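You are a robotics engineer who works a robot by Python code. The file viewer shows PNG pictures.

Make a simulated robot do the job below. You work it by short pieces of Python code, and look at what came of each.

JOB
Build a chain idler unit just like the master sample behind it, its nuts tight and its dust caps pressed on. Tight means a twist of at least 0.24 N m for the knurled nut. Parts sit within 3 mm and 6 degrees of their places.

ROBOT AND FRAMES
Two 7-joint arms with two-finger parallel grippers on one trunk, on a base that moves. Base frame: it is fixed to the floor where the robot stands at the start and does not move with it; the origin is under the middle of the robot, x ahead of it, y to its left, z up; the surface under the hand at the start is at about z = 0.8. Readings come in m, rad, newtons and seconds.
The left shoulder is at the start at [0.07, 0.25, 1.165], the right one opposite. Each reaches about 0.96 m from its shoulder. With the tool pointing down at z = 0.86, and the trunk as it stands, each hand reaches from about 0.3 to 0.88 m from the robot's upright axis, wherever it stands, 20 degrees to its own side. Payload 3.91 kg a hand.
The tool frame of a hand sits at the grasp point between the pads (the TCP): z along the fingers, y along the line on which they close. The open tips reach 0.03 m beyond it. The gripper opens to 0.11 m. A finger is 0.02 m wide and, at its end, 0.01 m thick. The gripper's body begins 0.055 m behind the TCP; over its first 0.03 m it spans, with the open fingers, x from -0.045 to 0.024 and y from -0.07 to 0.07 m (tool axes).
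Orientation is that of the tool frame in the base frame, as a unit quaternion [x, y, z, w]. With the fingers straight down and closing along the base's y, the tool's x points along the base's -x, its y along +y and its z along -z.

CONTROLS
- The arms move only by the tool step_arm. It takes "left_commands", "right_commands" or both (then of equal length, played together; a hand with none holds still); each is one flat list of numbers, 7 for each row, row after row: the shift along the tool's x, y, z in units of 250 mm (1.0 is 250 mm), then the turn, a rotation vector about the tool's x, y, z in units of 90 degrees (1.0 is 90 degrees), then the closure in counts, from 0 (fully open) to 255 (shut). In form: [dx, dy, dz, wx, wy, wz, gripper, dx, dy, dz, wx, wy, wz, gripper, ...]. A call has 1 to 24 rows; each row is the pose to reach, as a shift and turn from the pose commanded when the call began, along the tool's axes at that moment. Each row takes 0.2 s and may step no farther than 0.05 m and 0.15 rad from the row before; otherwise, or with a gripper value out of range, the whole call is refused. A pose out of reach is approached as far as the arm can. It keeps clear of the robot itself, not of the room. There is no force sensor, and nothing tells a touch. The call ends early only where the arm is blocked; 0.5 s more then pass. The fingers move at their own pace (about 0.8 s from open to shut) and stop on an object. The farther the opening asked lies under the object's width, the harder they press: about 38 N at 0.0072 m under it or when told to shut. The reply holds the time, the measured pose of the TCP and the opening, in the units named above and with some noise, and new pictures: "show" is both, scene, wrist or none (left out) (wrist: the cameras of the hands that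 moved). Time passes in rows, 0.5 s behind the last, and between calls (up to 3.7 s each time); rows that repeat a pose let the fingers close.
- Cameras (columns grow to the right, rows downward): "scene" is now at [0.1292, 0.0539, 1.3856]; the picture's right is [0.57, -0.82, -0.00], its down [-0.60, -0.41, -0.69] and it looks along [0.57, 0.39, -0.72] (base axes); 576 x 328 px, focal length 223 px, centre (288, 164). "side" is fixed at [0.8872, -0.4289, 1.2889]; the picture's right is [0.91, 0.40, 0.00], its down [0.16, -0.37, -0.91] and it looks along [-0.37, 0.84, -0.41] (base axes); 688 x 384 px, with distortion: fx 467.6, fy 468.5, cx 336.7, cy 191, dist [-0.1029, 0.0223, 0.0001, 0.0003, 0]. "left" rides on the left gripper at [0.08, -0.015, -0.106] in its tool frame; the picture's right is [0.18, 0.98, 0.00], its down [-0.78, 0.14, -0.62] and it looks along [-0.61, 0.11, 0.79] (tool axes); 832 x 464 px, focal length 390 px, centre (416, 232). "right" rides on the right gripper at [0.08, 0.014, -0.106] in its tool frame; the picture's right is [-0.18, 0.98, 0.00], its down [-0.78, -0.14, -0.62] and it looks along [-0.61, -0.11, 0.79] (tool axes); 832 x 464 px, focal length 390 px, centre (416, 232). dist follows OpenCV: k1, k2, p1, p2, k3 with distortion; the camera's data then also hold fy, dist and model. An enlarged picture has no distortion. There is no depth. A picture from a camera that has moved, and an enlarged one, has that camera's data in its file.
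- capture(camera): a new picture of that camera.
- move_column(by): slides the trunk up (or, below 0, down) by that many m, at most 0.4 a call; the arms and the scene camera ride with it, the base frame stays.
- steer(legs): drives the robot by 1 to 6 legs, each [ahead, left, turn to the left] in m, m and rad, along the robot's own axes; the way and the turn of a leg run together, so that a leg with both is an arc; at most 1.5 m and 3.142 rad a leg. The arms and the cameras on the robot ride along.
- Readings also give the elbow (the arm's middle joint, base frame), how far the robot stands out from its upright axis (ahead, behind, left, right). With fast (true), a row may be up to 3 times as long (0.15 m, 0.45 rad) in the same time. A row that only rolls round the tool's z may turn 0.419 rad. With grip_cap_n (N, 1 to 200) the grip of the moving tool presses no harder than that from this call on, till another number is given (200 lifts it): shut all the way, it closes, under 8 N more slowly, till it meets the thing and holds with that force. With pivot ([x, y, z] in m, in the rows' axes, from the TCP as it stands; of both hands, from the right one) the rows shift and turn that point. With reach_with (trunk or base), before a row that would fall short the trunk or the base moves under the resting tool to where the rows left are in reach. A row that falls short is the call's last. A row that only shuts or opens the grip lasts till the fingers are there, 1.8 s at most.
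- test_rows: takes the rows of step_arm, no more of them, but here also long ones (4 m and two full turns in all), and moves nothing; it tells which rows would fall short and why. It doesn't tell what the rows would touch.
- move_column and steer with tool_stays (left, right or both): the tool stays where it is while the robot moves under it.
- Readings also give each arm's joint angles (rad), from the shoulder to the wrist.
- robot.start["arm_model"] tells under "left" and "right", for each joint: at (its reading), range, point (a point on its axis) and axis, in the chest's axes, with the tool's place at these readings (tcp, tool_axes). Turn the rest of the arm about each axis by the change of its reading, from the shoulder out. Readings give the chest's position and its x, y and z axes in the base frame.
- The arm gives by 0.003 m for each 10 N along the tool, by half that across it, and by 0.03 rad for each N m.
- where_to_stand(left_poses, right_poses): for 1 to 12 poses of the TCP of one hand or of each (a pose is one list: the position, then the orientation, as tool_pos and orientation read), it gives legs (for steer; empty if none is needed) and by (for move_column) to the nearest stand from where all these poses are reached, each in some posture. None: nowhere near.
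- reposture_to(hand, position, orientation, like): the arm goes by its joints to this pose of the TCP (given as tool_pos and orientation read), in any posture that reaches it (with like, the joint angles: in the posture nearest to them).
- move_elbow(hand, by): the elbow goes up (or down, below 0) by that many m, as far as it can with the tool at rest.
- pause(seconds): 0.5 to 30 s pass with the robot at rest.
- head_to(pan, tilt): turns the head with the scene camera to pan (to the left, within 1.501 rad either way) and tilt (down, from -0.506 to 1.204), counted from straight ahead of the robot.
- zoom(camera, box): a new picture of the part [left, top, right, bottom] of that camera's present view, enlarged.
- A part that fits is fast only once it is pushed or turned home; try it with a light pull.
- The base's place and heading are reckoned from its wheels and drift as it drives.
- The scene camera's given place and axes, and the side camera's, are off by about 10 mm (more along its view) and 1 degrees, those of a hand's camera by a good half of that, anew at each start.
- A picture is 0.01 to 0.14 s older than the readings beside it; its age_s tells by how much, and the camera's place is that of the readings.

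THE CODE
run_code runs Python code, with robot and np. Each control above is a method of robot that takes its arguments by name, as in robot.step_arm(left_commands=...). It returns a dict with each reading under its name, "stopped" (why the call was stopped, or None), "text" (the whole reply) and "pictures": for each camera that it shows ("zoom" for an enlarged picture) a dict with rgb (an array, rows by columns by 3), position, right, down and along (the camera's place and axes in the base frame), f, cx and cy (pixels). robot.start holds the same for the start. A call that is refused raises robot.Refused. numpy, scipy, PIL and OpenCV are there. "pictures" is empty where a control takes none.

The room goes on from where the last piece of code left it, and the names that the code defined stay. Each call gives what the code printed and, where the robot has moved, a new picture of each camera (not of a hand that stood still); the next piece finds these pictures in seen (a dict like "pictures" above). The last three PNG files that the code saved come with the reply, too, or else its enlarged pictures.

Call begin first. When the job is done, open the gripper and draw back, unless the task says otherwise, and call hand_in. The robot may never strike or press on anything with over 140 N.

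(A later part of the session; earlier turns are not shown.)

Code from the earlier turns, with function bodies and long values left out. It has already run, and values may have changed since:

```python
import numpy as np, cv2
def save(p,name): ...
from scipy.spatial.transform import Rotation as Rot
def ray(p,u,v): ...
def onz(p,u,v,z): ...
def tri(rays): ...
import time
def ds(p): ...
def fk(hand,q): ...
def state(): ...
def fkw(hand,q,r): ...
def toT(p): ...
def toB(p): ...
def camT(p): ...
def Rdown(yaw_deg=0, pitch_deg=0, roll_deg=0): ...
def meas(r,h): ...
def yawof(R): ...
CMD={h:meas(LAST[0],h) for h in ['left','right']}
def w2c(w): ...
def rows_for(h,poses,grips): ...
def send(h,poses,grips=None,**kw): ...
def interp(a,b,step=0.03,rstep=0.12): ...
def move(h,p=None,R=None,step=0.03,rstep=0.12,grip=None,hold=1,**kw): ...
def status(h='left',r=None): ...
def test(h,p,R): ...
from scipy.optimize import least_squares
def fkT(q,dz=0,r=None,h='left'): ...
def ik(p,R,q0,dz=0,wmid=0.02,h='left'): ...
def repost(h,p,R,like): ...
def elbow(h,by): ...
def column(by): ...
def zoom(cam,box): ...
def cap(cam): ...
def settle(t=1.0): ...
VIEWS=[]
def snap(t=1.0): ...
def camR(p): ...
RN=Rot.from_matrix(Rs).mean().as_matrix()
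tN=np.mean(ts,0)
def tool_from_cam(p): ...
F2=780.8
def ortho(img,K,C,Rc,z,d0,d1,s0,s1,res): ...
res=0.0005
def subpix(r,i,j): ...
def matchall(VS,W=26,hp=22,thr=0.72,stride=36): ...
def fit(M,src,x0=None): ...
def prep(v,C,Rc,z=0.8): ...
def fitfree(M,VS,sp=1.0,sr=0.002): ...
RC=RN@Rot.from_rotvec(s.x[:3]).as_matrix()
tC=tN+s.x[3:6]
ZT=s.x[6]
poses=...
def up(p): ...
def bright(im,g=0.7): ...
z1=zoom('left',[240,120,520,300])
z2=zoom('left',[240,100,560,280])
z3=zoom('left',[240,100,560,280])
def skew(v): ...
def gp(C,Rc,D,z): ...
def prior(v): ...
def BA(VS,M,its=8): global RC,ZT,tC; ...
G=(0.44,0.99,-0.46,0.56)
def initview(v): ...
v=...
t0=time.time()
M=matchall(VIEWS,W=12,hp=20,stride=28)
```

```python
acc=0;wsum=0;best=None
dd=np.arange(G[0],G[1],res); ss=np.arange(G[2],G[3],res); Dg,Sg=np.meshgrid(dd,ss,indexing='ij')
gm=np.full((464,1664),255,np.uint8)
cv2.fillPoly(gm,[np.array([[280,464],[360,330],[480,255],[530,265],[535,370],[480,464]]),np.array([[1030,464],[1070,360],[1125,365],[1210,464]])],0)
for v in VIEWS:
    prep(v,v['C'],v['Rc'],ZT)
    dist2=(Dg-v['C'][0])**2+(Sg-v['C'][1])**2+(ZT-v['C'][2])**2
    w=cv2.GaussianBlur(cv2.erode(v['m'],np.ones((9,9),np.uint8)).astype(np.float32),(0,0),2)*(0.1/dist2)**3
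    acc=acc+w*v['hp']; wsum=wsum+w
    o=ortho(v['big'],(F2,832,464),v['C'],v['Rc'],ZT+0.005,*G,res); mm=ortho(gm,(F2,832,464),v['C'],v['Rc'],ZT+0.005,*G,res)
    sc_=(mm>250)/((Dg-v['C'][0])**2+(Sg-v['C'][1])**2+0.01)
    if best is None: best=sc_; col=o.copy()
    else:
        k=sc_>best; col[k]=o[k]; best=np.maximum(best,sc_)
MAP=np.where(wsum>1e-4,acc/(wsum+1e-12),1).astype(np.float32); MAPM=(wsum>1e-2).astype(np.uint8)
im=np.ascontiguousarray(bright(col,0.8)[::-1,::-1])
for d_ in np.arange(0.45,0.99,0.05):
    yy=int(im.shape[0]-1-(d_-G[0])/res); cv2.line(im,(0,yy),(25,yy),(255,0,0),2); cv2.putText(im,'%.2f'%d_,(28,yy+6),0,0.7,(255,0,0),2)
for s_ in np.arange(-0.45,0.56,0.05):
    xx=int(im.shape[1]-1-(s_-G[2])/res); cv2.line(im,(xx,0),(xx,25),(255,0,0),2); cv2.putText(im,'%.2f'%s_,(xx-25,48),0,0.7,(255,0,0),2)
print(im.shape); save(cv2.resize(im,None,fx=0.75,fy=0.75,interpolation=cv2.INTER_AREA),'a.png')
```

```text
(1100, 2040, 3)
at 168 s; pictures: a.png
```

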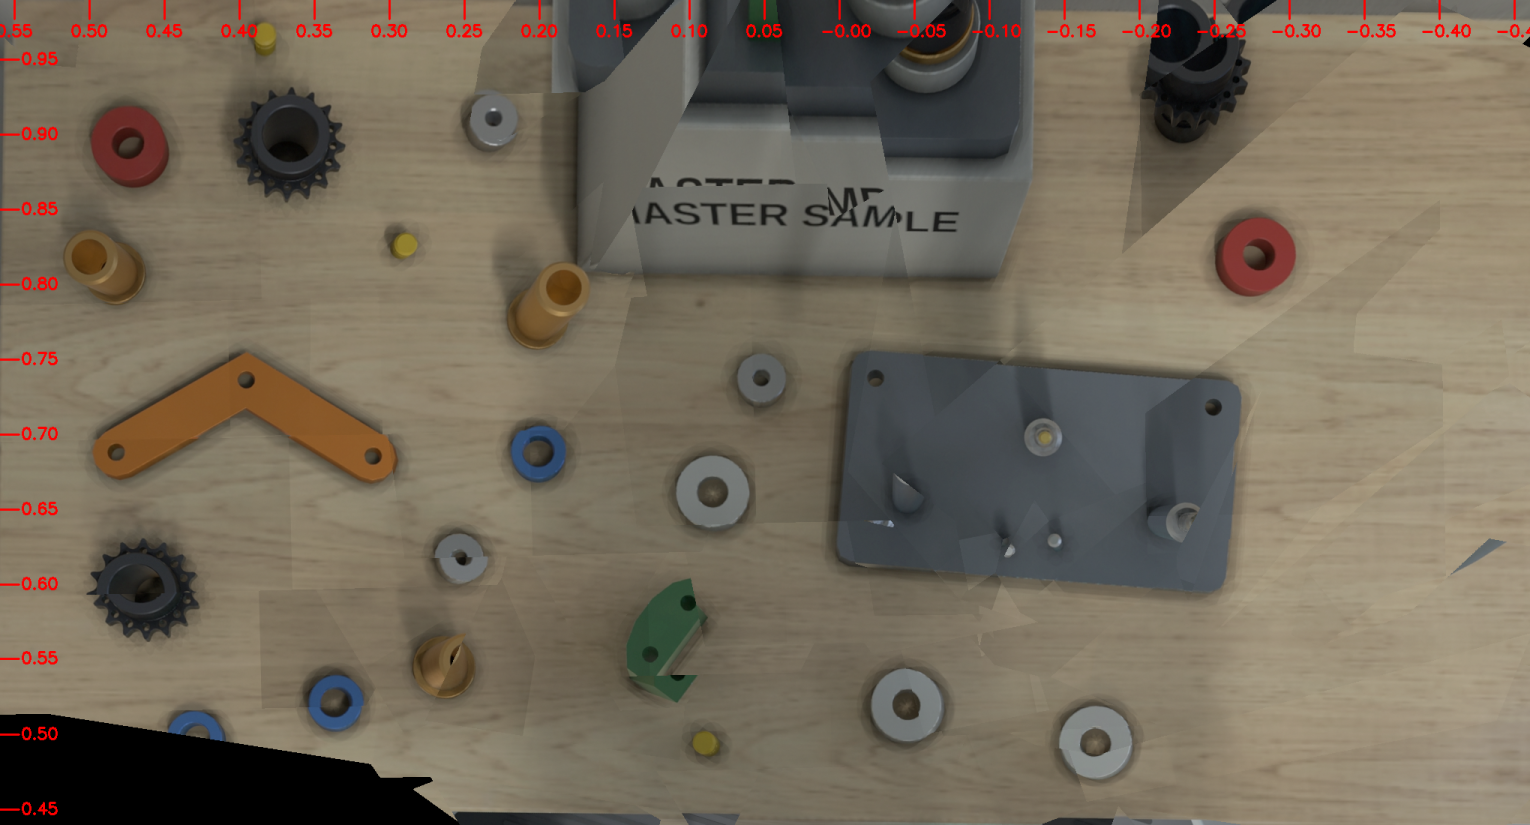

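```python
from scipy.ndimage import map_coordinates
def mkim(rgb,C,Rc,f,cx,cy,mask=None): return dict(rgb=rgb,C=np.array(C),Rc=Rc,f=f,cx=cx,cy=cy,mask=mask)
def vim(v):
    if 'im' not in v: v['im']=mkim(v['big'],v['C'],v['Rc'],F2,832,464,gm)
    v['im']['C']=v['C']; v['im']['Rc']=v['Rc']; return v['im']
def proj(im,X):
    Y=(np.asarray(X,float)-im['C'])@im['Rc']; return np.stack([im['f']*Y[...,0]/Y[...,2]+im['cx'],im['f']*Y[...,1]/Y[...,2]+im['cy']],-1)
def iray(im,u,v):
    d=im['Rc']@np.array([(u-im['cx'])/im['f'],(v-im['cy'])/im['f'],1]); return im['C'],d/np.linalg.norm(d)
def ionz(im,u,v,z):
    o,d=iray(im,u,v); return o+d*(z-o[2])/d[2]
def samp(im,uv):
    if 'g' not in im: im['g']=cv2.GaussianBlur(np.sqrt(im['rgb'].astype(np.float32)/255),(0,0),0.8)
    sh=uv.shape[:-1]; q=(uv.reshape(sh[0],-1,2)-0.5).astype(np.float32)
    return np.stack([map_coordinates(im['g'][...,c],[q[...,1],q[...,0]],order=1,mode='nearest') for c in range(3)],-1).reshape(sh+(3,))
def valid(im,uv):
    h,w=im['rgb'].shape[:2]; ok=(uv[...,0]>4)&(uv[...,0]<w-4)&(uv[...,1]>4)&(uv[...,1]<h-4)
    if im.get('mask') is not None: ok&=im['mask'][np.clip(uv[...,1].astype(int),0,h-1),np.clip(uv[...,0].astype(int),0,w-1)]>0
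    return ok
def circ(c,r,a): return np.stack([c[0]+r*np.cos(a),c[1]+r*np.sin(a),c[2]+0*a],-1)
def edges(im,c,r,a,rng,n=33,thr=0.012):
    # search radially in the circle's plane
    t=np.linspace(-rng,rng,n); X=circ(c,r+t[None,:],a[:,None]+0*t[None,:]); uv=proj(im,X)
    ok=valid(im,uv).all(1); I=samp(im,uv); dpx=np.linalg.norm(uv[:,2:]-uv[:,:-2],axis=2)
    g=np.linalg.norm(I[:,2:]-I[:,:-2],axis=2)/dpx
    k=np.argmax(g*np.exp(-0.5*(t[1:-1]/rng)**2),1); i=np.arange(len(a)); ok&=(k>0)&(k<n-3)&(g[i,k]>thr)
    # centroid of the gradient peak
    gg=np.maximum(g-0.6*g[i,k][:,None],0)*(np.abs(np.arange(n-2)[None]-k[:,None])*dpx/2<3.0)
    tt=(gg*t[1:-1]).sum(1)/(gg.sum(1)+1e-12)
    return proj(im,circ(c,r+tt,a))[ok],g[i,k][ok]
def fitcirc(ims,c,rs,free='dszr',rngs=(0.003,0.0015,0.001,0.0008),arc=None,verbose=False,thr=0.012):
    c=np.array(c,float); rs=np.array(rs,float,ndmin=1); a=np.linspace(0,2*np.pi,72,endpoint=False) if arc is None else np.radians(np.asarray(arc,float))
    for rng in rngs:
        O=[];D=[];K=[]
        for im in ims:
            if ((c-im['C'])@im['Rc'])[2]<0.02: continue
            for k,r in enumerate(rs):
                uv,g=edges(im,c,r,a,rng,thr=thr)
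                if len(uv)<6: continue
                d=np.c_[(uv[:,0]-im['cx'])/im['f'],(uv[:,1]-im['cy'])/im['f'],np.ones(len(uv))]@im['Rc'].T
                O.append(np.tile(im['C'],(len(uv),1)));D.append(d);K.append(np.full(len(uv),k))
        if not O: return c,rs,None,0
        O=np.vstack(O);D=np.vstack(D);K=np.concatenate(K)
        x0=np.r_[c,rs]; fr=np.array(['d' in free,'s' in free,'z' in free]+['r' in free]*len(rs))
        def f(y):
            x=x0.copy(); x[fr]=y; X=O+D*((x[2]-O[:,2])/D[:,2])[:,None]
            return (np.hypot(X[:,0]-x[0],X[:,1]-x[1])-x[3:][K])*1000
        s=least_squares(f,x0[fr],loss='cauchy',f_scale=max(0.12,rng*200),x_scale=0.001); x0[fr]=s.x; c=x0[:3]; rs=x0[3:]
    return c,rs,float(np.median(np.abs(s.fun))),len(K)
def near(c,maxang=42):
    out=[]
    for v in VIEWS:
        im=vim(v); d=np.array(c)-im['C']
        if (d@im['Rc'])[2]>0 and valid(im,proj(im,c)) and np.degrees(np.arctan2(np.hypot(d[0],d[1]),-d[2]))<maxang: out.append(im)
    return out
def draw(im,circles,box=None,scale=1,flip=True,g=0.75,pts=()):
    I=bright(im['rgb'],g); x0=y0=0
    if box is not None:
        x0,y0,x1,y1=[int(b) for b in box]; pad=400; I=np.pad(I,((pad,pad),(pad,pad),(0,0)))[y0+pad:y1+pad,x0+pad:x1+pad]
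    I=cv2.resize(I,None,fx=scale,fy=scale,interpolation=cv2.INTER_CUBIC) if scale!=1 else I.copy()
    for cc in circles:
        c,r=cc[:2]; colr=cc[2] if len(cc)>2 else (255,0,255)
        uv=(proj(im,circ(c,r,np.linspace(0,2*np.pi,49)))-[x0,y0])*scale-0.5
        for q in uv: cv2.circle(I,tuple(np.round(q*16).astype(int).tolist()),12,colr,-1,cv2.LINE_AA,4)
    for X in pts:
        q=(proj(im,X)-[x0,y0])*scale-0.5; cv2.circle(I,tuple(np.round(q*16).astype(int).tolist()),24,(255,0,0),-1,cv2.LINE_AA,4)
    return np.ascontiguousarray(I[::-1,::-1]) if flip else I
def crop(im,c,half,circles,size=300,**kw):
    uv=proj(im,c); h=int(half*im['f']/((np.array(c)-im['C'])@im['Rc'])[2])
    I=draw(im,circles,[uv[0]-h,uv[1]-h,uv[0]+h,uv[1]+h],size/(2*h),**kw); return cv2.resize(I,(size,size))
def grid(L,n=5):
    L=list(L)
    while len(L)%n: L.append(np.zeros_like(L[0]))
    return np.vstack([np.hstack(L[i:i+n]) for i in range(0,len(L),n)])
INIT=dict(w1=([0.4945,-0.171,0.809],[0.024,0.0102]),w2=([0.520,-0.045,0.809],[0.024,0.0102]),w3=([0.661,0.085,0.809],[0.024,0.0102]),
 n1=([0.7365,0.052,0.811],[0.016,0.0055]),n2=([0.617,0.252,0.811],[0.016,0.0055]),n3=([0.907,0.234,0.811],[0.016,0.0055]),
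 b1=([0.687,0.201,0.811],[0.018,0.0102]),b2=([0.5215,0.336,0.811],[0.018,0.0102]),b3=([0.498,0.428,0.811],[0.018,0.0102]),
 c1=([0.494,0.089,0.812],[0.007]),c2=([0.826,0.291,0.812],[0.007]),c3=([0.960,0.383,0.812],[0.007]),
 u1=([0.776,0.202,0.855],[0.0145,0.0102]),u2=([0.545,0.264,0.855],[0.0145,0.0102]),u3=([0.806,0.483,0.855],[0.0145,0.0102]))
FIT={};L=[]
for n,(c,rs) in INIT.items():
    ims=near(c); f_=fitcirc(ims,c,rs); FIT[n]=f_; print(n,len(ims),f_)
    if ims:
        im=min(ims,key=lambda i:np.linalg.norm(i['C']-c)); L.append(crop(im,f_[0],0.035,[(f_[0],r) for r in f_[1]]))
save(grid(L),'a.png')
```

```text
w1 11 (array([ 0.4946, -0.1709,  0.8097]), array([0.024 , 0.0102]), 0.05826813222878022, 1417)
w2 9 (array([ 0.5189, -0.0448,  0.8098]), array([0.024 , 0.0101]), 0.04550853689574107, 1236)
w3 11 (array([0.661 , 0.0843, 0.8097]), array([0.024 , 0.0102]), 0.05937628293517516, 1536)
n1 7 (array([0.7352, 0.0521, 0.8117]), array([0.0159, 0.0054]), 0.1313545130200329, 926)
n2 7 (array([0.617 , 0.2528, 0.8116]), array([0.0159, 0.0054]), 0.11666072936300162, 955)
n3 1 (array([0.6563, 0.3031, 1.1504]), array([0., 0.]), None, 0)
Traceback (most recent call last):
  File "code31", line 85, in <module>
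    im=min(ims,key=lambda i:np.linalg.norm(i['C']-c)); L.append(crop(im,f_[0],0.035,[(f_[0],r) for r in f_[1]]))
                                                                ~~~~^^^^^^^^^^^^^^^^^^^^^^^^^^^^^^^^^^^^^^^^^^^
  File "code31", line 71, in crop
    I=draw(im,circles,[uv[0]-h,uv[1]-h,uv[0]+h,uv[1]+h],size/(2*h),**kw); return cv2.resize(I,(size,size))
  File "code31", line 61, in draw
    I=cv2.resize(I,None,fx=scale,fy=scale,interpolation=cv2.INTER_CUBIC) if scale!=1 else I.copy()
      ~~~~~~~~~~^^^^^^^^^^^^^^^^^^^^^^^^^^^^^^^^^^^^^^^^^^^^^^^^^^^^^^^^
cv2.error: OpenCV(4.12.0) /io/opencv/modules/imgproc/src/resize.cpp:4208: error: (-215:Assertion failed) !ssize.empty() in function 'resize'
at 168 s; pictures: none, as the robot has not moved
```

```python
INIT.update(dict(sL=([0.659,-0.046,0.885],[0.0075]),sB=([0.699,-0.135,0.885],[0.0075]),sR=([0.642,-0.218,0.885],[0.0075])))
zfix=dict(n3=0.8117,b3=0.811,c3=0.812)
FIT={};L=[]
for n,(c,rs) in INIT.items():
    if n[0]=='s': continue
    ims=near(c,50)
    if n in zfix: c=[c[0],c[1],zfix[n]]
    f_=fitcirc(ims,c,rs,free='dsr' if n in zfix else 'dszr'); FIT[n]=f_; print(n,len(ims),f_)
    if ims:
        im=min(ims,key=lambda i:np.linalg.norm(i['C']-c)); L.append(crop(im,np.array(c),0.035,[(f_[0],r) for r in f_[1]]))
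save(grid(L),'a.png')
L=[]
for n in ['sL','sB','sR']:
    c=np.array(INIT[n][0])
    for i in [0,1,2,6,14]:
        L.append(crop(vim(VIEWS[i]),c,0.04,[(c,0.009)]))
save(grid(L),'b.png')
```

```text
w1 11 (array([ 0.4946, -0.1709,  0.8097]), array([0.024 , 0.0102]), 0.05826813222878022, 1417)
w2 11 (array([ 0.5189, -0.0449,  0.8098]), array([0.024 , 0.0102]), 0.046787354389645625, 1453)
w3 16 (array([0.6609, 0.0843, 0.8098]), array([0.024 , 0.0102]), 0.06734071135721352, 2190)
n1 10 (array([0.7352, 0.052 , 0.8117]), array([0.0159, 0.0053]), 0.1352474221752069, 1347)
n2 8 (array([0.617 , 0.2528, 0.8116]), array([0.0159, 0.0054]), 0.12273664243751814, 1099)
n3 3 (array([0.906 , 0.2321, 0.8117]), array([0.0159, 0.0053]), 0.15597612259364696, 300)
b1 9 (array([0.6871, 0.2008, 0.8106]), array([0.018 , 0.0102]), 0.07177974392289563, 1272)
b2 3 (array([0.5205, 0.3363, 0.8108]), array([0.018 , 0.0102]), 0.06756727117239285, 298)
b3 0 (array([0.498, 0.428, 0.811]), array([0.018 , 0.0102]), None, 0)
c1 9 (array([0.4934, 0.0883, 0.8126]), array([0.0074]), 0.07070397954040157, 648)
c2 9 (array([0.8253, 0.2912, 0.8126]), array([0.0074]), 0.06640987718381769, 619)
c3 1 (array([0.9627, 0.3832, 0.812 ]), array([0.0073]), 0.0433502067618695, 72)
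u1 6 (array([0.7784, 0.2004, 0.8533]), array([0.0141, 0.0101]), 0.05175969547716562, 751)
u2 6 (array([0.5453, 0.2635, 0.8533]), array([0.0152, 0.0102]), 0.06279753261104713, 759)
u3 3 (array([0.8084, 0.484 , 0.8532]), array([0.0151, 0.0101]), 0.0698304932767865, 390)
at 168 s; pictures: a.png, b.png
```

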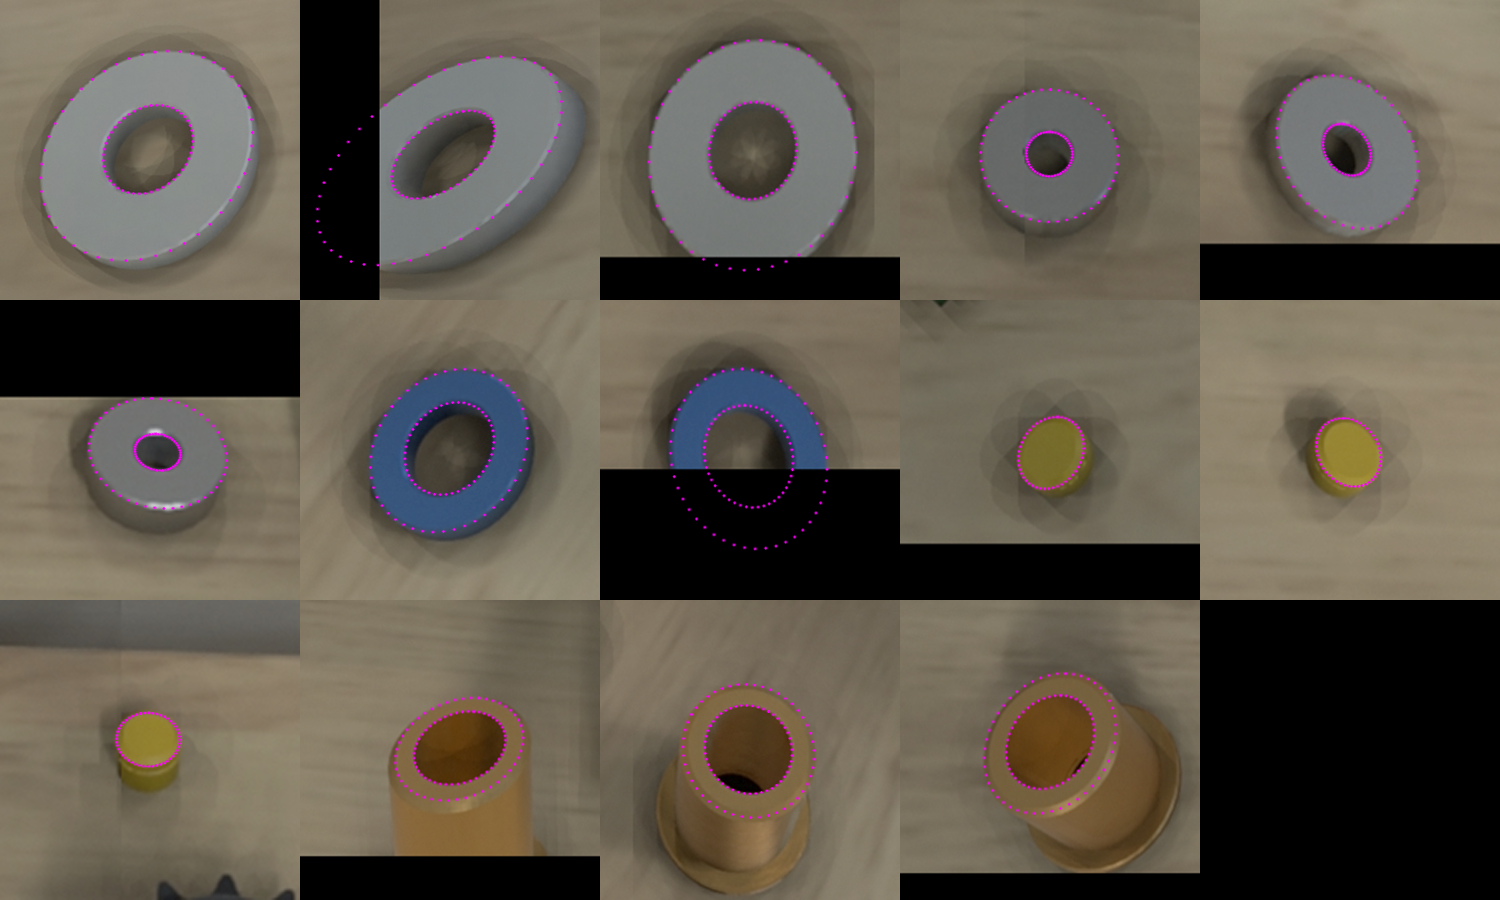

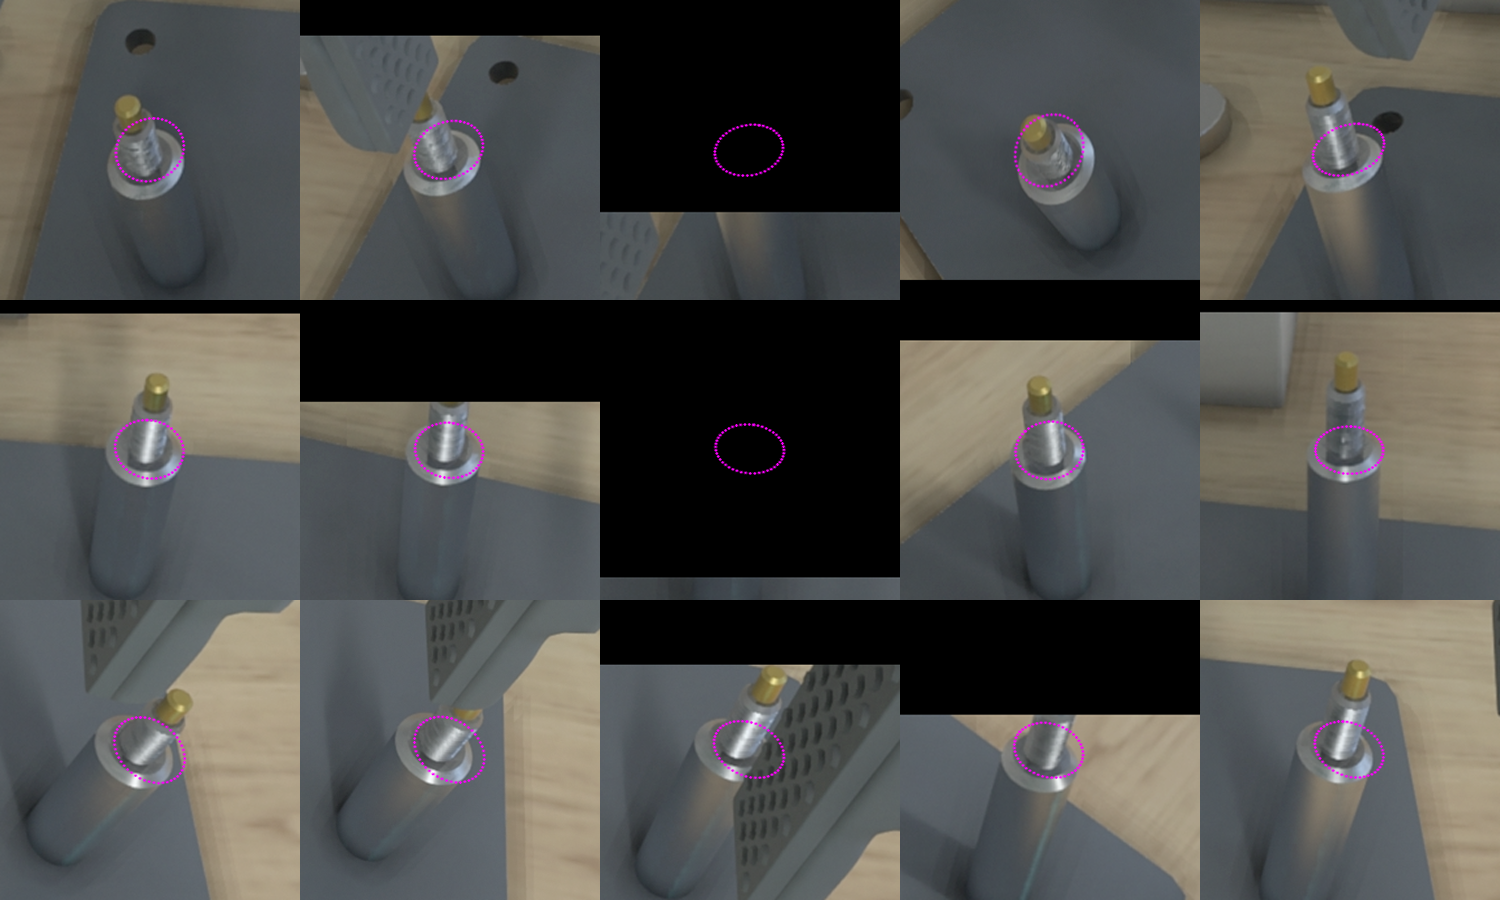

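```python
def locate(im,verbose=True,res_=0.0005,W=8,hp=20,sp=0.0006,sr=0.0012,its=2):
    # refine camera pose of im on the grain map
    C0,R0=im['C'].copy(),im['Rc'].copy(); C,Rc=C0.copy(),R0.copy(); n=0; med=None
    for it in range(its):
        o=ortho(im['rgb'],(im['f'],im['cx'],im['cy']),C,Rc,ZT,*G,res)
        hsv=cv2.cvtColor(o,cv2.COLOR_RGB2HSV)
        m=((hsv[...,0]>10)&(hsv[...,0]<25)&(hsv[...,1]>45)&(hsv[...,1]<140)&(hsv[...,2]>50)).astype(np.uint8)
        ok=cv2.erode(m,np.ones((2*hp+9,2*hp+9),np.uint8),borderValue=0)&cv2.erode(MAPM,np.ones((2*hp+1,2*hp+1),np.uint8))
        g=cv2.cvtColor(o,cv2.COLOR_RGB2GRAY).astype(np.float32); H=cv2.GaussianBlur(g,(0,0),1.0)/(cv2.GaussianBlur(g,(0,0),6)+1)
        D=[];X=[]
        for i in range(hp+W,ok.shape[0]-hp-W-1,16):
            for j in range(hp+W,ok.shape[1]-hp-W-1,16):
                if not ok[i,j]: continue
                r=cv2.matchTemplate(MAP[i-hp-W:i+hp+W+1,j-hp-W:j+hp+W+1],H[i-hp:i+hp+1,j-hp:j+hp+1],cv2.TM_CCOEFF_NORMED)
                k=np.unravel_index(np.argmax(r),r.shape)
                if r[k]<0.7: continue
                d=subpix(r,*k)
                if d is None: continue
                Xa=np.array([G[0]+i*res,G[2]+j*res,ZT]); X.append((Xa+np.array([k[0]-W+d[0],k[1]-W+d[1],0])*res)[:2]); D.append((Xa-C)@Rc)
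        n=len(D)
        if n<8: break
        D=np.array(D);X=np.array(X)
        for k in range(8):
            Xa,J,_=gp(np.tile(C,(n,1)),np.tile(Rc,(n,1,1)),D,ZT); e=Xa-X; nn=np.linalg.norm(e,axis=1); c=max(0.00015,0.002*0.5**k)
            w=np.sqrt(1/(1+(nn/c)**2))/0.0004; Jw=(J*w[:,None,None]).reshape(-1,6); Wp=np.diag([1/sp**2]*3+[1/sr**2]*3)
            Hh=Jw.T@Jw+Wp; dx=-np.linalg.solve(Hh,Jw.T@(e*w[:,None]).ravel()+Wp@np.r_[C-C0,Rot.from_matrix(Rc@R0.T).as_rotvec()])
            C=C+dx[:3]; Rc=Rot.from_rotvec(dx[3:]).as_matrix()@Rc
        med=np.median(nn)*1000
    im['C'],im['Rc'],im['n']=C,Rc,n
    if verbose: print('  locate n',n,'med',None if med is None else round(med,2),'dC',((C-C0)*1000).round(2),'dR',(Rot.from_matrix(Rc@R0.T).as_rotvec()*1000).round(1))
    return im
def toolof(im):
    R=im['Rc']@RC.T; return im['C']-R@tC,R
def look(t=0.8,verbose=True):
    r=settle(t); v=dict(full=cap('left'),tiles=[zoom('left',[0,0,416,232]),zoom('left',[416,0,832,232])],tool=meas(r,'left'),cmd=CMD['left'])
    initview(v); im=mkim(v['big'],v['C'],v['Rc'],F2,832,464,gm if r['left_grip_width']>0.105 else None); locate(im,verbose); im['v']=v; return im
def zim(im,X,half,cam='left'):
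    # enlarged picture round the point X, with the pose of im
    k=390.4/im['f']; uv=(proj(im,X)-[im['cx'],im['cy']])*k+[416,232]; h=half*390.4/((np.array(X)-im['C'])@im['Rc'])[2]; h=max(h,39); w=h*832/464
    if h>232: h=232;w=416
    u=np.clip(uv[0],w,832-w); v=np.clip(uv[1],h,464-h)
    z=zoom(cam,[u-w,v-h,u+w,v+h]); return mkim(z['rgb'],im['C'],im['Rc'],z['f'],z['cx'],z['cy'])
ST=dict(L=np.array([0.659,-0.0455,0.88]),B=np.array([0.699,-0.134,0.88]),R=np.array([0.642,-0.216,0.88]))
SV={k:[] for k in ST}; SVI=[]
for p,y_,pt in [([0.60,-0.13,1.0],-10,-20),([0.585,-0.13,0.94],-10,-35),([0.60,-0.13,0.99],-10,0),([0.62,-0.21,1.0],35,-10),([0.63,-0.06,1.0],-60,-10)]:
    move('left',p,Rdown(y_,pt)); im=look(); SVI.append(im)
    for k,c in ST.items(): SV[k].append(zim(im,c+[0,0,0.012],0.026))
save(grid([crop(i,ST[k]+[0,0,0.012],0.028,[]) for k in ST for i in SV[k]]),'a.png')
```

```text
locate n 741 med 0.07 dC [0.69 0.28 0.63] dR [ 1.2  0.4 -0.4]
  locate n 730 med 0.08 dC [ 0.78 -0.29 -0.3 ] dR [0.4 0.2 1.2]
  locate n 554 med 0.06 dC [-0.36 -0.42  1.11] dR [ 0.3 -1.   0.2]
  locate n 703 med 0.06 dC [0.07 0.49 0.7 ] dR [-0.1 -0.1 -0.4]
  locate n 489 med 0.09 dC [ 0.09 -0.05  0.46] dR [-0.3 -2.1  0.2]
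at 182 s; pictures: scene, left, side, a.png
```

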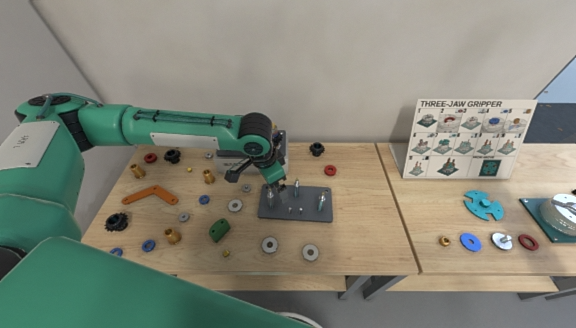

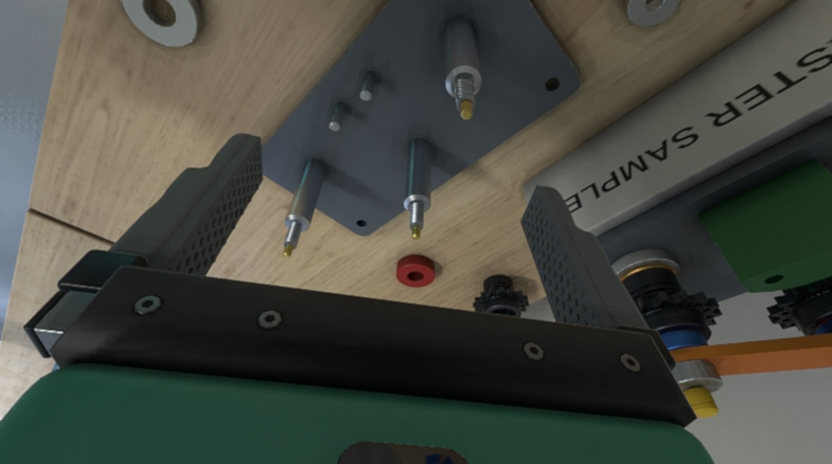

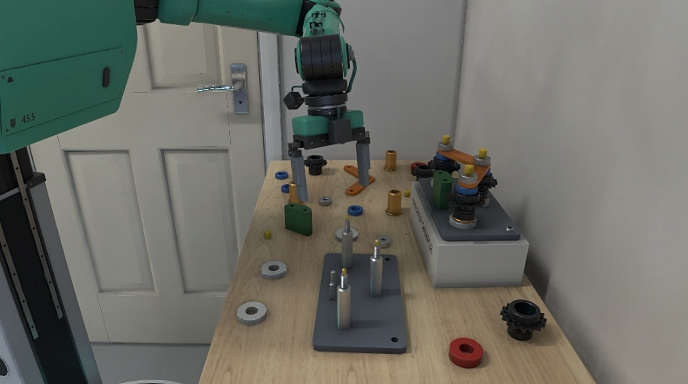

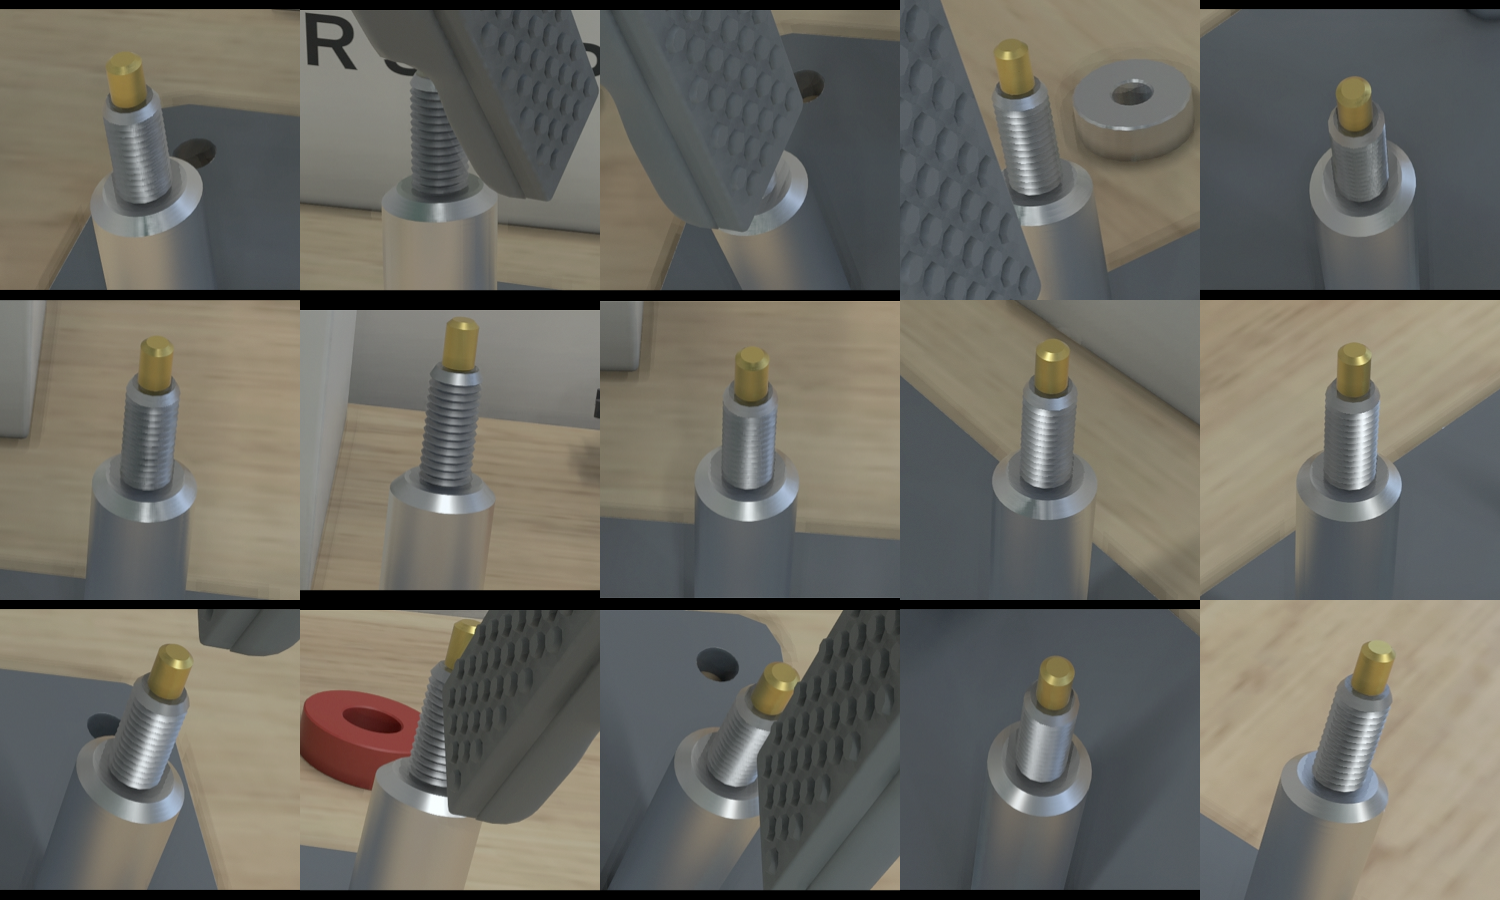

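```python
def tipcen(im,c):
    hsv=cv2.cvtColor(im['rgb'],cv2.COLOR_RGB2HSV); m=((hsv[...,0]>17)&(hsv[...,0]<34)&(hsv[...,1]>115)).astype(np.uint8)
    m=cv2.morphologyEx(m,cv2.MORPH_CLOSE,np.ones((7,7),np.uint8))
    n,lab,st,ce=cv2.connectedComponentsWithStats(m); uv=proj(im,c)
    k=[i for i in range(1,n) if st[i,4]>300]
    return ce[min(k,key=lambda i:np.linalg.norm(ce[i]-uv))]+0.5
good=dict(L=[0,3,4],B=[0,1,2,3,4],R=[0,3,4])
L=[]
for k in ST:
    ims=[SV[k][i] for i in good[k]]
    print(k,'tip',tri([iray(i,*tipcen(i,ST[k]+[0,0,0.03])) for i in ims]))
    f_=fitcirc(ims+near(ST[k],45),ST[k],[0.0097],rngs=(0.002,0.001,0.0007,0.0005)); print(f_); FIT['s'+k]=f_
    c=f_[0]
    for i in SV[k]: L.append(crop(i,ST[k]+[0,0,0.012],0.028,[(c,f_[1][0]),([c[0],c[1],0.9045],0.005),([c[0],c[1],0.915],0.003)]))
save(grid(L),'a.png')
im=SV['B'][1]; c=FIT['sB'][0]
I=draw(im,[],scale=2,flip=False)
for z in np.arange(0.875,0.921,0.001):
    q=proj(im,[c[0],c[1],z])*2; l=40 if round(z*1000)%5==0 else 15
    cv2.line(I,(int(q[0])+110,int(q[1])),(int(q[0])+110+l,int(q[1])),(255,0,0),1)
I=np.ascontiguousarray(I[::-1,::-1])
for z in np.arange(0.875,0.921,0.005):
    q=np.array([I.shape[1],I.shape[0]])-proj(im,[c[0],c[1],z])*2; cv2.putText(I,'%.3f'%z,(int(q[0])-230,int(q[1])+5),0,0.7,(255,0,0),2)
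save(I,'b.png')
```

```text
L tip (array([ 0.6556, -0.045 ,  0.9122]), [np.float64(6.569288722120993e-05), np.float64(5.8161088216623494e-05), np.float64(5.3801422549171775e-05)])
(array([ 0.6558, -0.0451,  0.8832]), array([0.0099]), 0.06186727757798334, 840)
B tip (array([ 0.6987, -0.1337,  0.9122]), [np.float64(0.00013753852533181533), np.float64(8.063568622022362e-05), np.float64(7.803250320214835e-05), np.float64(5.751345089464126e-05), np.float64(8.696800532229859e-05)])
(array([ 0.6986, -0.1337,  0.8837]), array([0.01]), 0.05349009097618991, 944)
R tip (array([ 0.6422, -0.2143,  0.9119]), [np.float64(0.00019844206566364605), np.float64(7.62390855189179e-05), np.float64(0.00022296996719283033)])
(array([ 0.6421, -0.2144,  0.8836]), array([0.01]), 0.04129387454771677, 1235)
at 182 s; pictures: a.png, b.png
```

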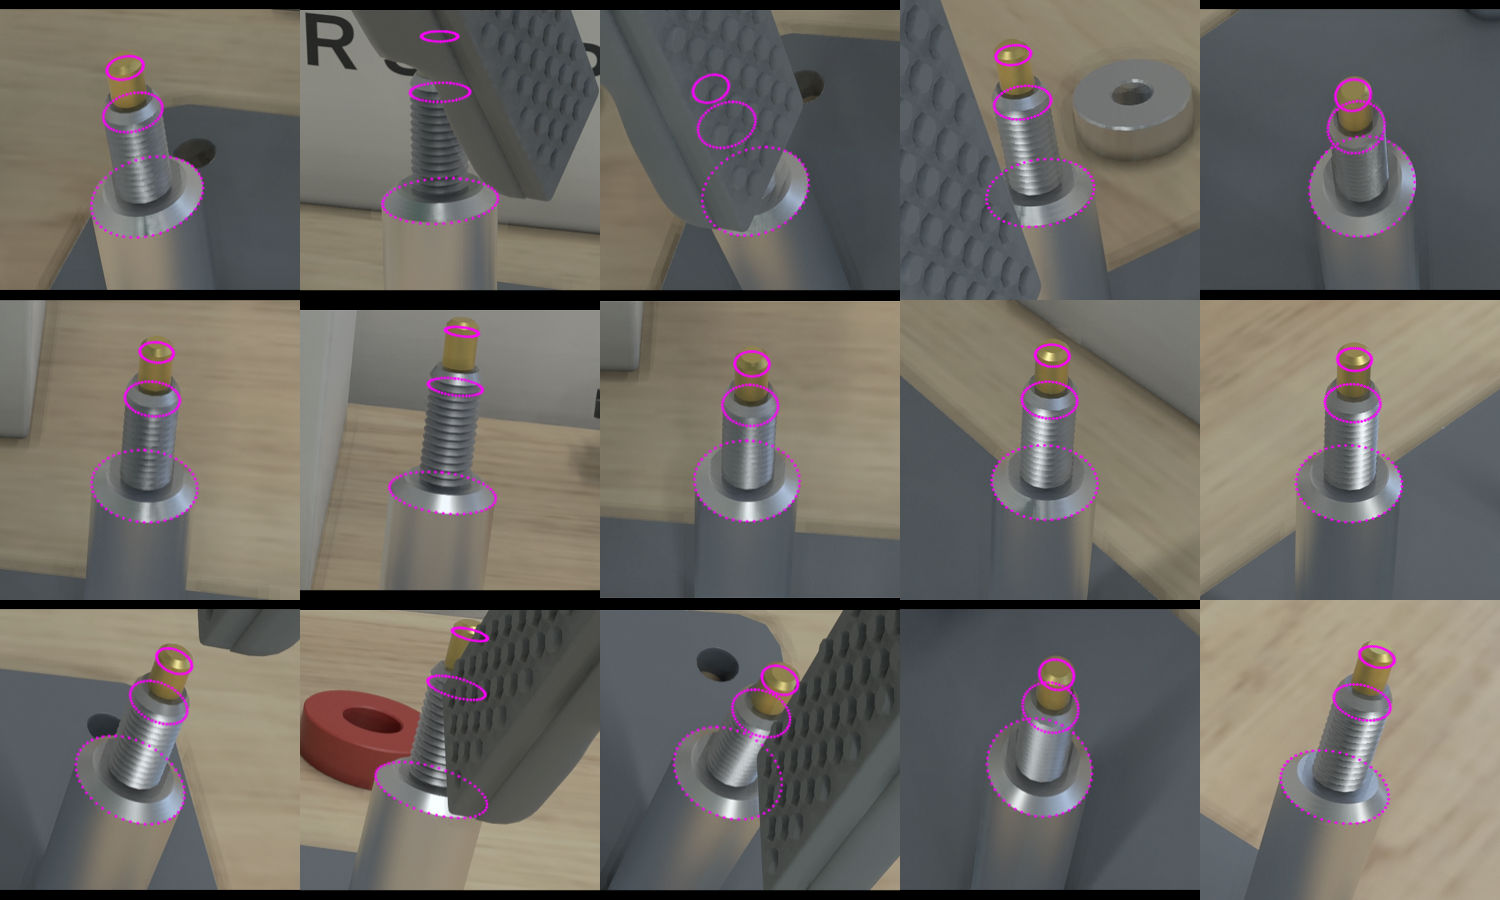

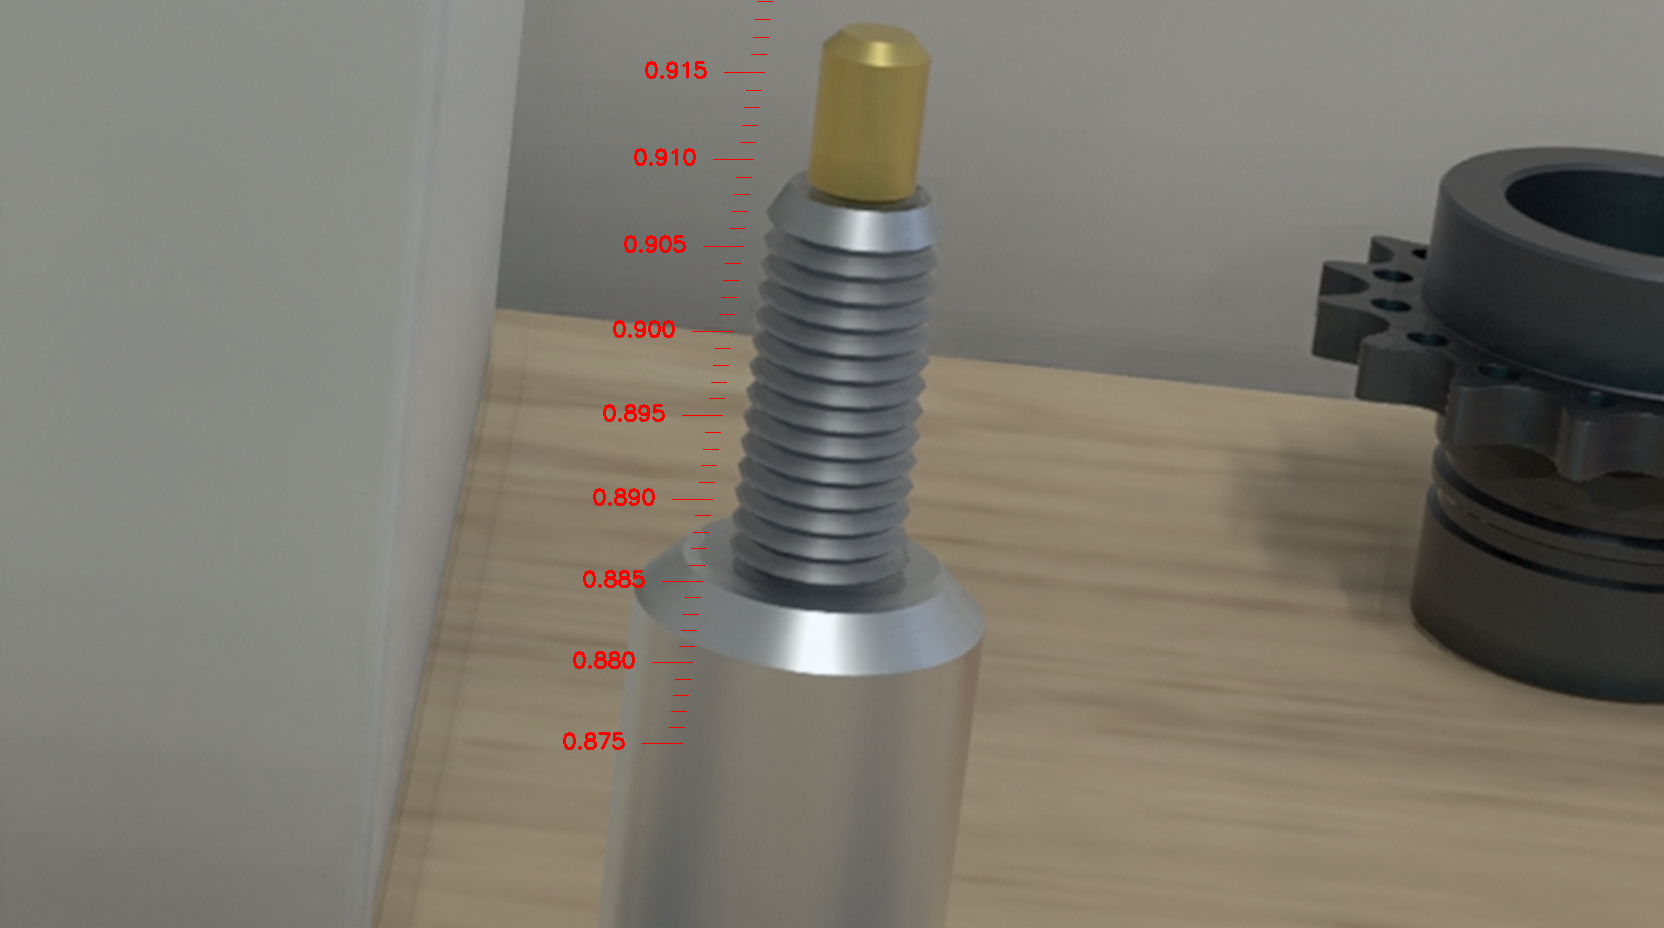

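```python
ST=dict(L=np.array([0.6557,-0.0451]),B=np.array([0.6986,-0.1337]),R=np.array([0.6421,-0.2144]))
move('left',[0.55,-0.13,1.0],Rdown(-10))
def grip(w=None,g=None,rows=6,h='left',**kw):
    g=w2c(w) if g is None else g
    r=send(h,[CMD[h]]*rows,[g]*rows,**kw); return r[h+'_grip_width']
def toolim(p): return mkim(p['rgb'],tC,RC,p['f'],p['cx'],p['cy'])
L=[];FI=[]
for w in [0.11,0.06,0.03,0.0]:
    ww=grip(w); print(w,ww)
    im=toolim(zoom('left',[200,100,620,334])); FI.append((ww,im))
    I=bright(im['rgb'],0.6)
    for sg in (-1,1):
        P_=np.array([[-0.01,sg*ww/2,0.0],[-0.01,sg*ww/2,0.03],[0.01,sg*ww/2,0.03],[0.01,sg*ww/2,0]])
        cv2.polylines(I,[np.round((proj(im,P_)-0.5)*16).astype(np.int32)],True,(255,0,255),1,cv2.LINE_AA,4)
    L.append(I)
save(grid(L,2),'a.png')
```

```text
0.11 0.1101
0.06 0.0604
0.03 0.0304
0.0 0.0
at 191 s; pictures: scene, left, side, a.png
```

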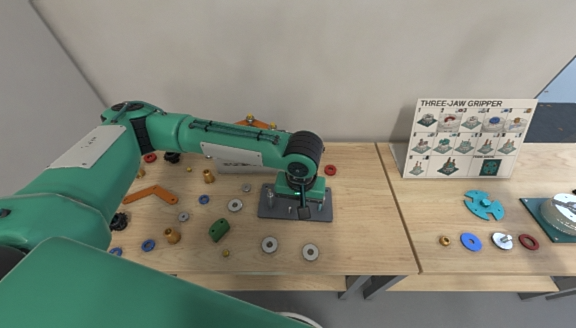

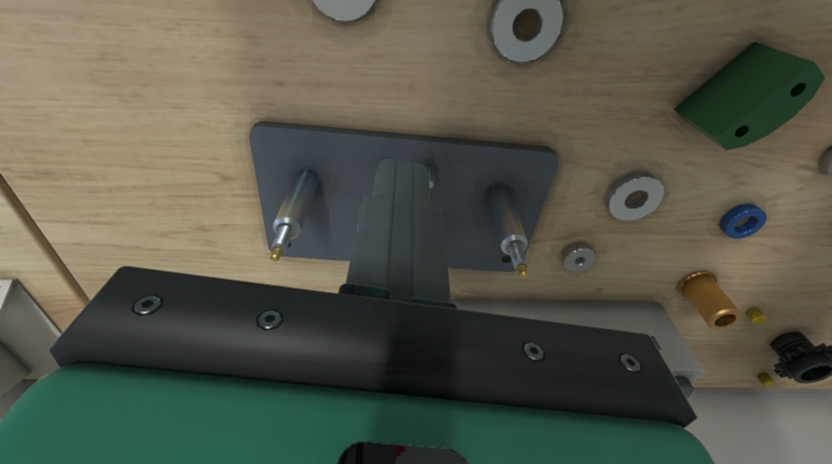

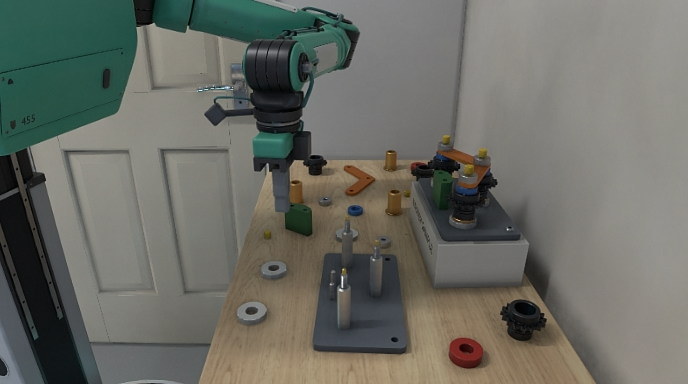

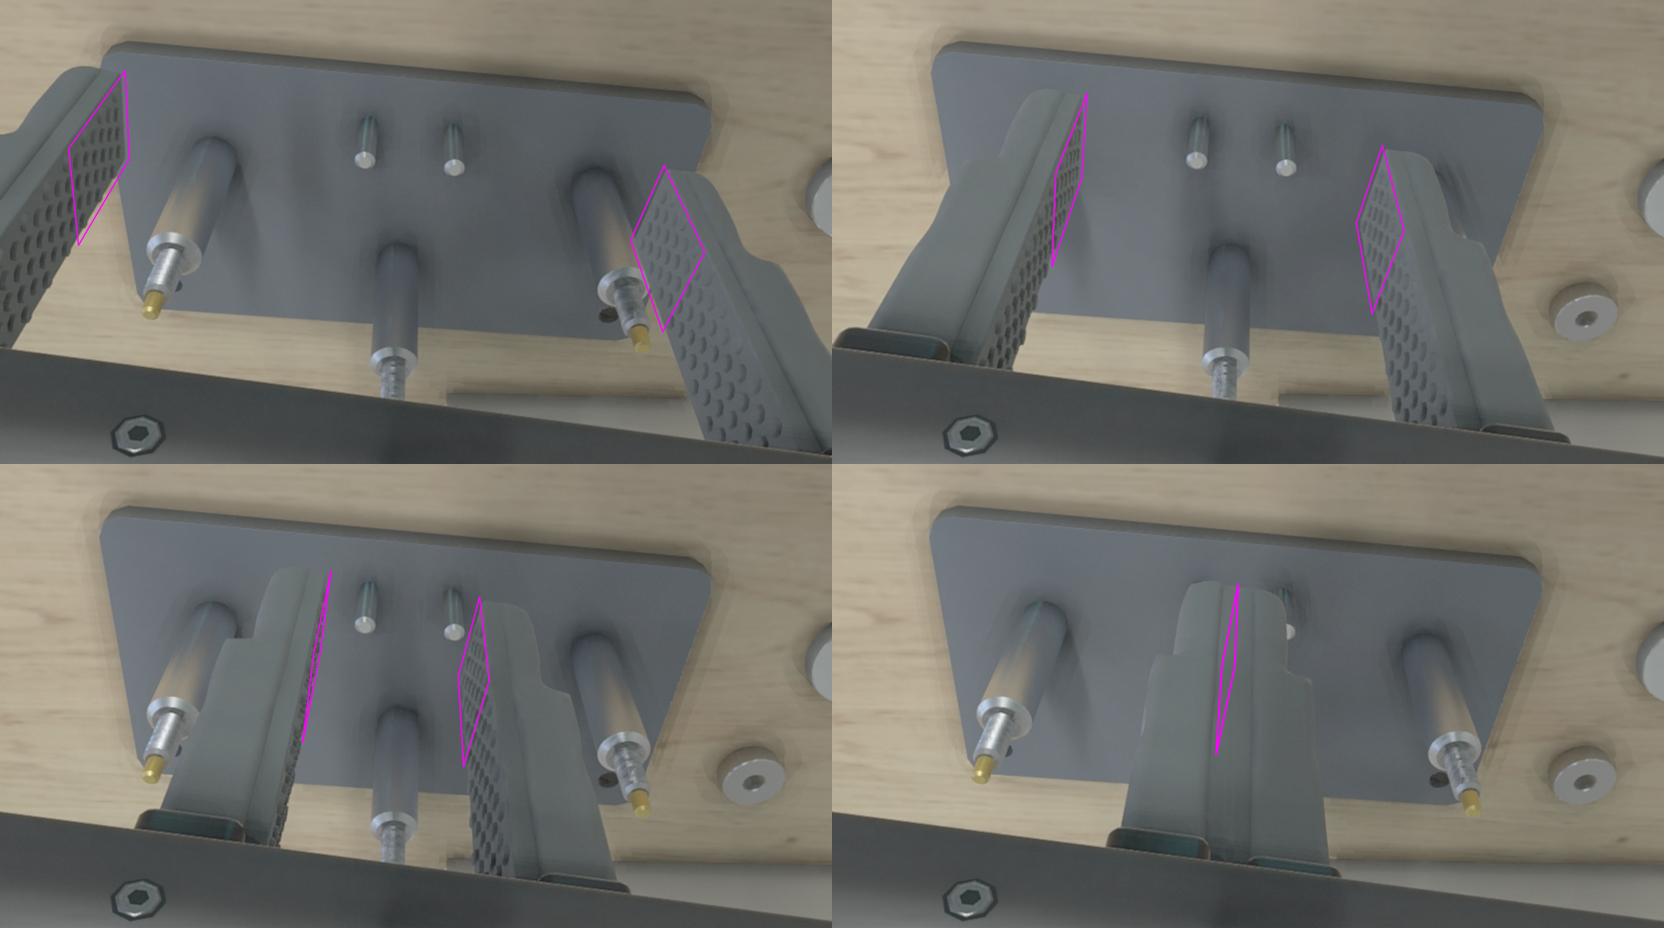

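```python
grip(0.11)
def sweep(ims,c,r,dr,zs,step=0.0005):
    a=np.linspace(0,2*np.pi,24,endpoint=False); g=np.arange(-dr,dr+1e-9,step); best=(-1,None)
    D,S=np.meshgrid(c[0]+g,c[1]+g,indexing='ij')
    for z in zs:
        sc=0
        for im in ims:
            def P(rr): return proj(im,np.stack([D[...,None]+rr*np.cos(a),S[...,None]+rr*np.sin(a),np.full(D.shape+(24,),z)],-1))
            u1,u2=P(r-0.0005),P(r+0.0005)
            sc=sc+(np.minimum(np.linalg.norm(samp(im,u1)-samp(im,u2),axis=-1),0.12)*valid(im,u1)).mean(-1)
        k=np.unravel_index(np.argmax(sc),sc.shape)
        if sc[k]>best[0]: best=(sc[k],np.array([D[k],S[k],z]))
    return best[1]
L=[]
for n,c,r,dr,zs in [('p1',[0.629,-0.112],0.004,0.004,np.arange(0.83,0.85,0.002)),('p2',[0.627,-0.142],0.004,0.004,np.arange(0.83,0.85,0.002)),
   ('g1',[0.553,0.118],0.0045,0.012,np.arange(0.845,0.858,0.002)),('g2',[0.578,0.098],0.0045,0.012,np.arange(0.845,0.858,0.002)),
   ('hL',[0.688,0.482],0.0055,0.003,[0.805,0.807]),('hB',[0.736,0.396],0.0055,0.003,[0.805,0.807]),('hR',[0.685,0.311],0.0055,0.003,[0.805,0.807]),
   ('k1',[0.595,0.463],0.016,0.008,np.arange(0.844,0.856,0.002)),('k2',[0.888,0.367],0.016,0.008,np.arange(0.844,0.856,0.002)),('k3',[0.912,-0.228],0.016,0.008,np.arange(0.844,0.856,0.002)),
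   ('plh1',[0.736,-0.024],0.0055,0.003,[0.81,0.812]),('plh2',[0.717,-0.247],0.0055,0.003,[0.81,0.812])]:
    ims=near([c[0],c[1],zs[0]],50)
    if n=='k3': ims=[i for i in near([c[0],c[1],zs[0]],70)+SVI if valid(i,proj(i,[c[0],c[1],0.85]))]
    if not ims: print(n,'none'); continue
    c0=sweep(ims[:8],c,r,dr,zs); f_=fitcirc(ims,c0,[r],rngs=(0.0012,0.0008,0.0006)); FIT[n]=f_; print(n,len(ims),c0,f_)
    im=min(ims,key=lambda i:np.linalg.norm(i['C']-c0)); L.append(crop(im,c0,0.04,[(f_[0],r) for r in f_[1]],g=0.55))
save(grid(L,4),'a.png')
```

```text
p1 17 [ 0.6285 -0.11    0.842 ] (array([ 0.6283, -0.1101,  0.8426]), array([0.0041]), 0.05656395408422561, 1223)
p2 16 [ 0.6255 -0.1455  0.842 ] (array([ 0.6255, -0.1459,  0.8426]), array([0.004]), 0.054155652896442814, 1143)
g1 11 [0.5445 0.126  0.857 ] (array([0.5448, 0.126 , 0.8562]), array([0.0043]), 0.06886565979542184, 681)
g2 12 [0.574  0.1055 0.855 ] (array([0.5737, 0.1046, 0.8562]), array([0.0043]), 0.05354035831993311, 765)
hL 5 [0.6875 0.482  0.807 ] (array([0.6871, 0.4813, 0.8081]), array([0.0056]), 0.04501868231829211, 360)
hB 8 [0.7365 0.396  0.807 ] (array([0.7359, 0.3956, 0.8081]), array([0.0056]), 0.047246080894377485, 528)
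hR 8 [0.685  0.3115 0.807 ] (array([0.6846, 0.3114, 0.8081]), array([0.0056]), 0.05149551477885228, 564)
k1 4 [0.5895 0.455  0.848 ] (array([0.5896, 0.455 , 0.8476]), array([0.0161]), 0.08429432909226944, 251)
k2 2 [0.88  0.368 0.85 ] (array([0.8807, 0.3682, 0.8487]), array([0.0161]), 0.08788242098781152, 115)
k3 3 [ 0.916  -0.2295  0.848 ] (array([ 0.9167, -0.2294,  0.8478]), array([0.0158]), 0.10108440624174812, 216)
plh1 12 [ 0.7345 -0.0245  0.812 ] (array([ 0.7343, -0.0243,  0.8122]), array([0.0054]), 0.05705350953489393, 821)
plh2 11 [ 0.717  -0.2475  0.812 ] (array([ 0.7166, -0.2473,  0.8122]), array([0.0054]), 0.06605062172993338, 702)
at 193 s; pictures: scene, left, side, a.png
```

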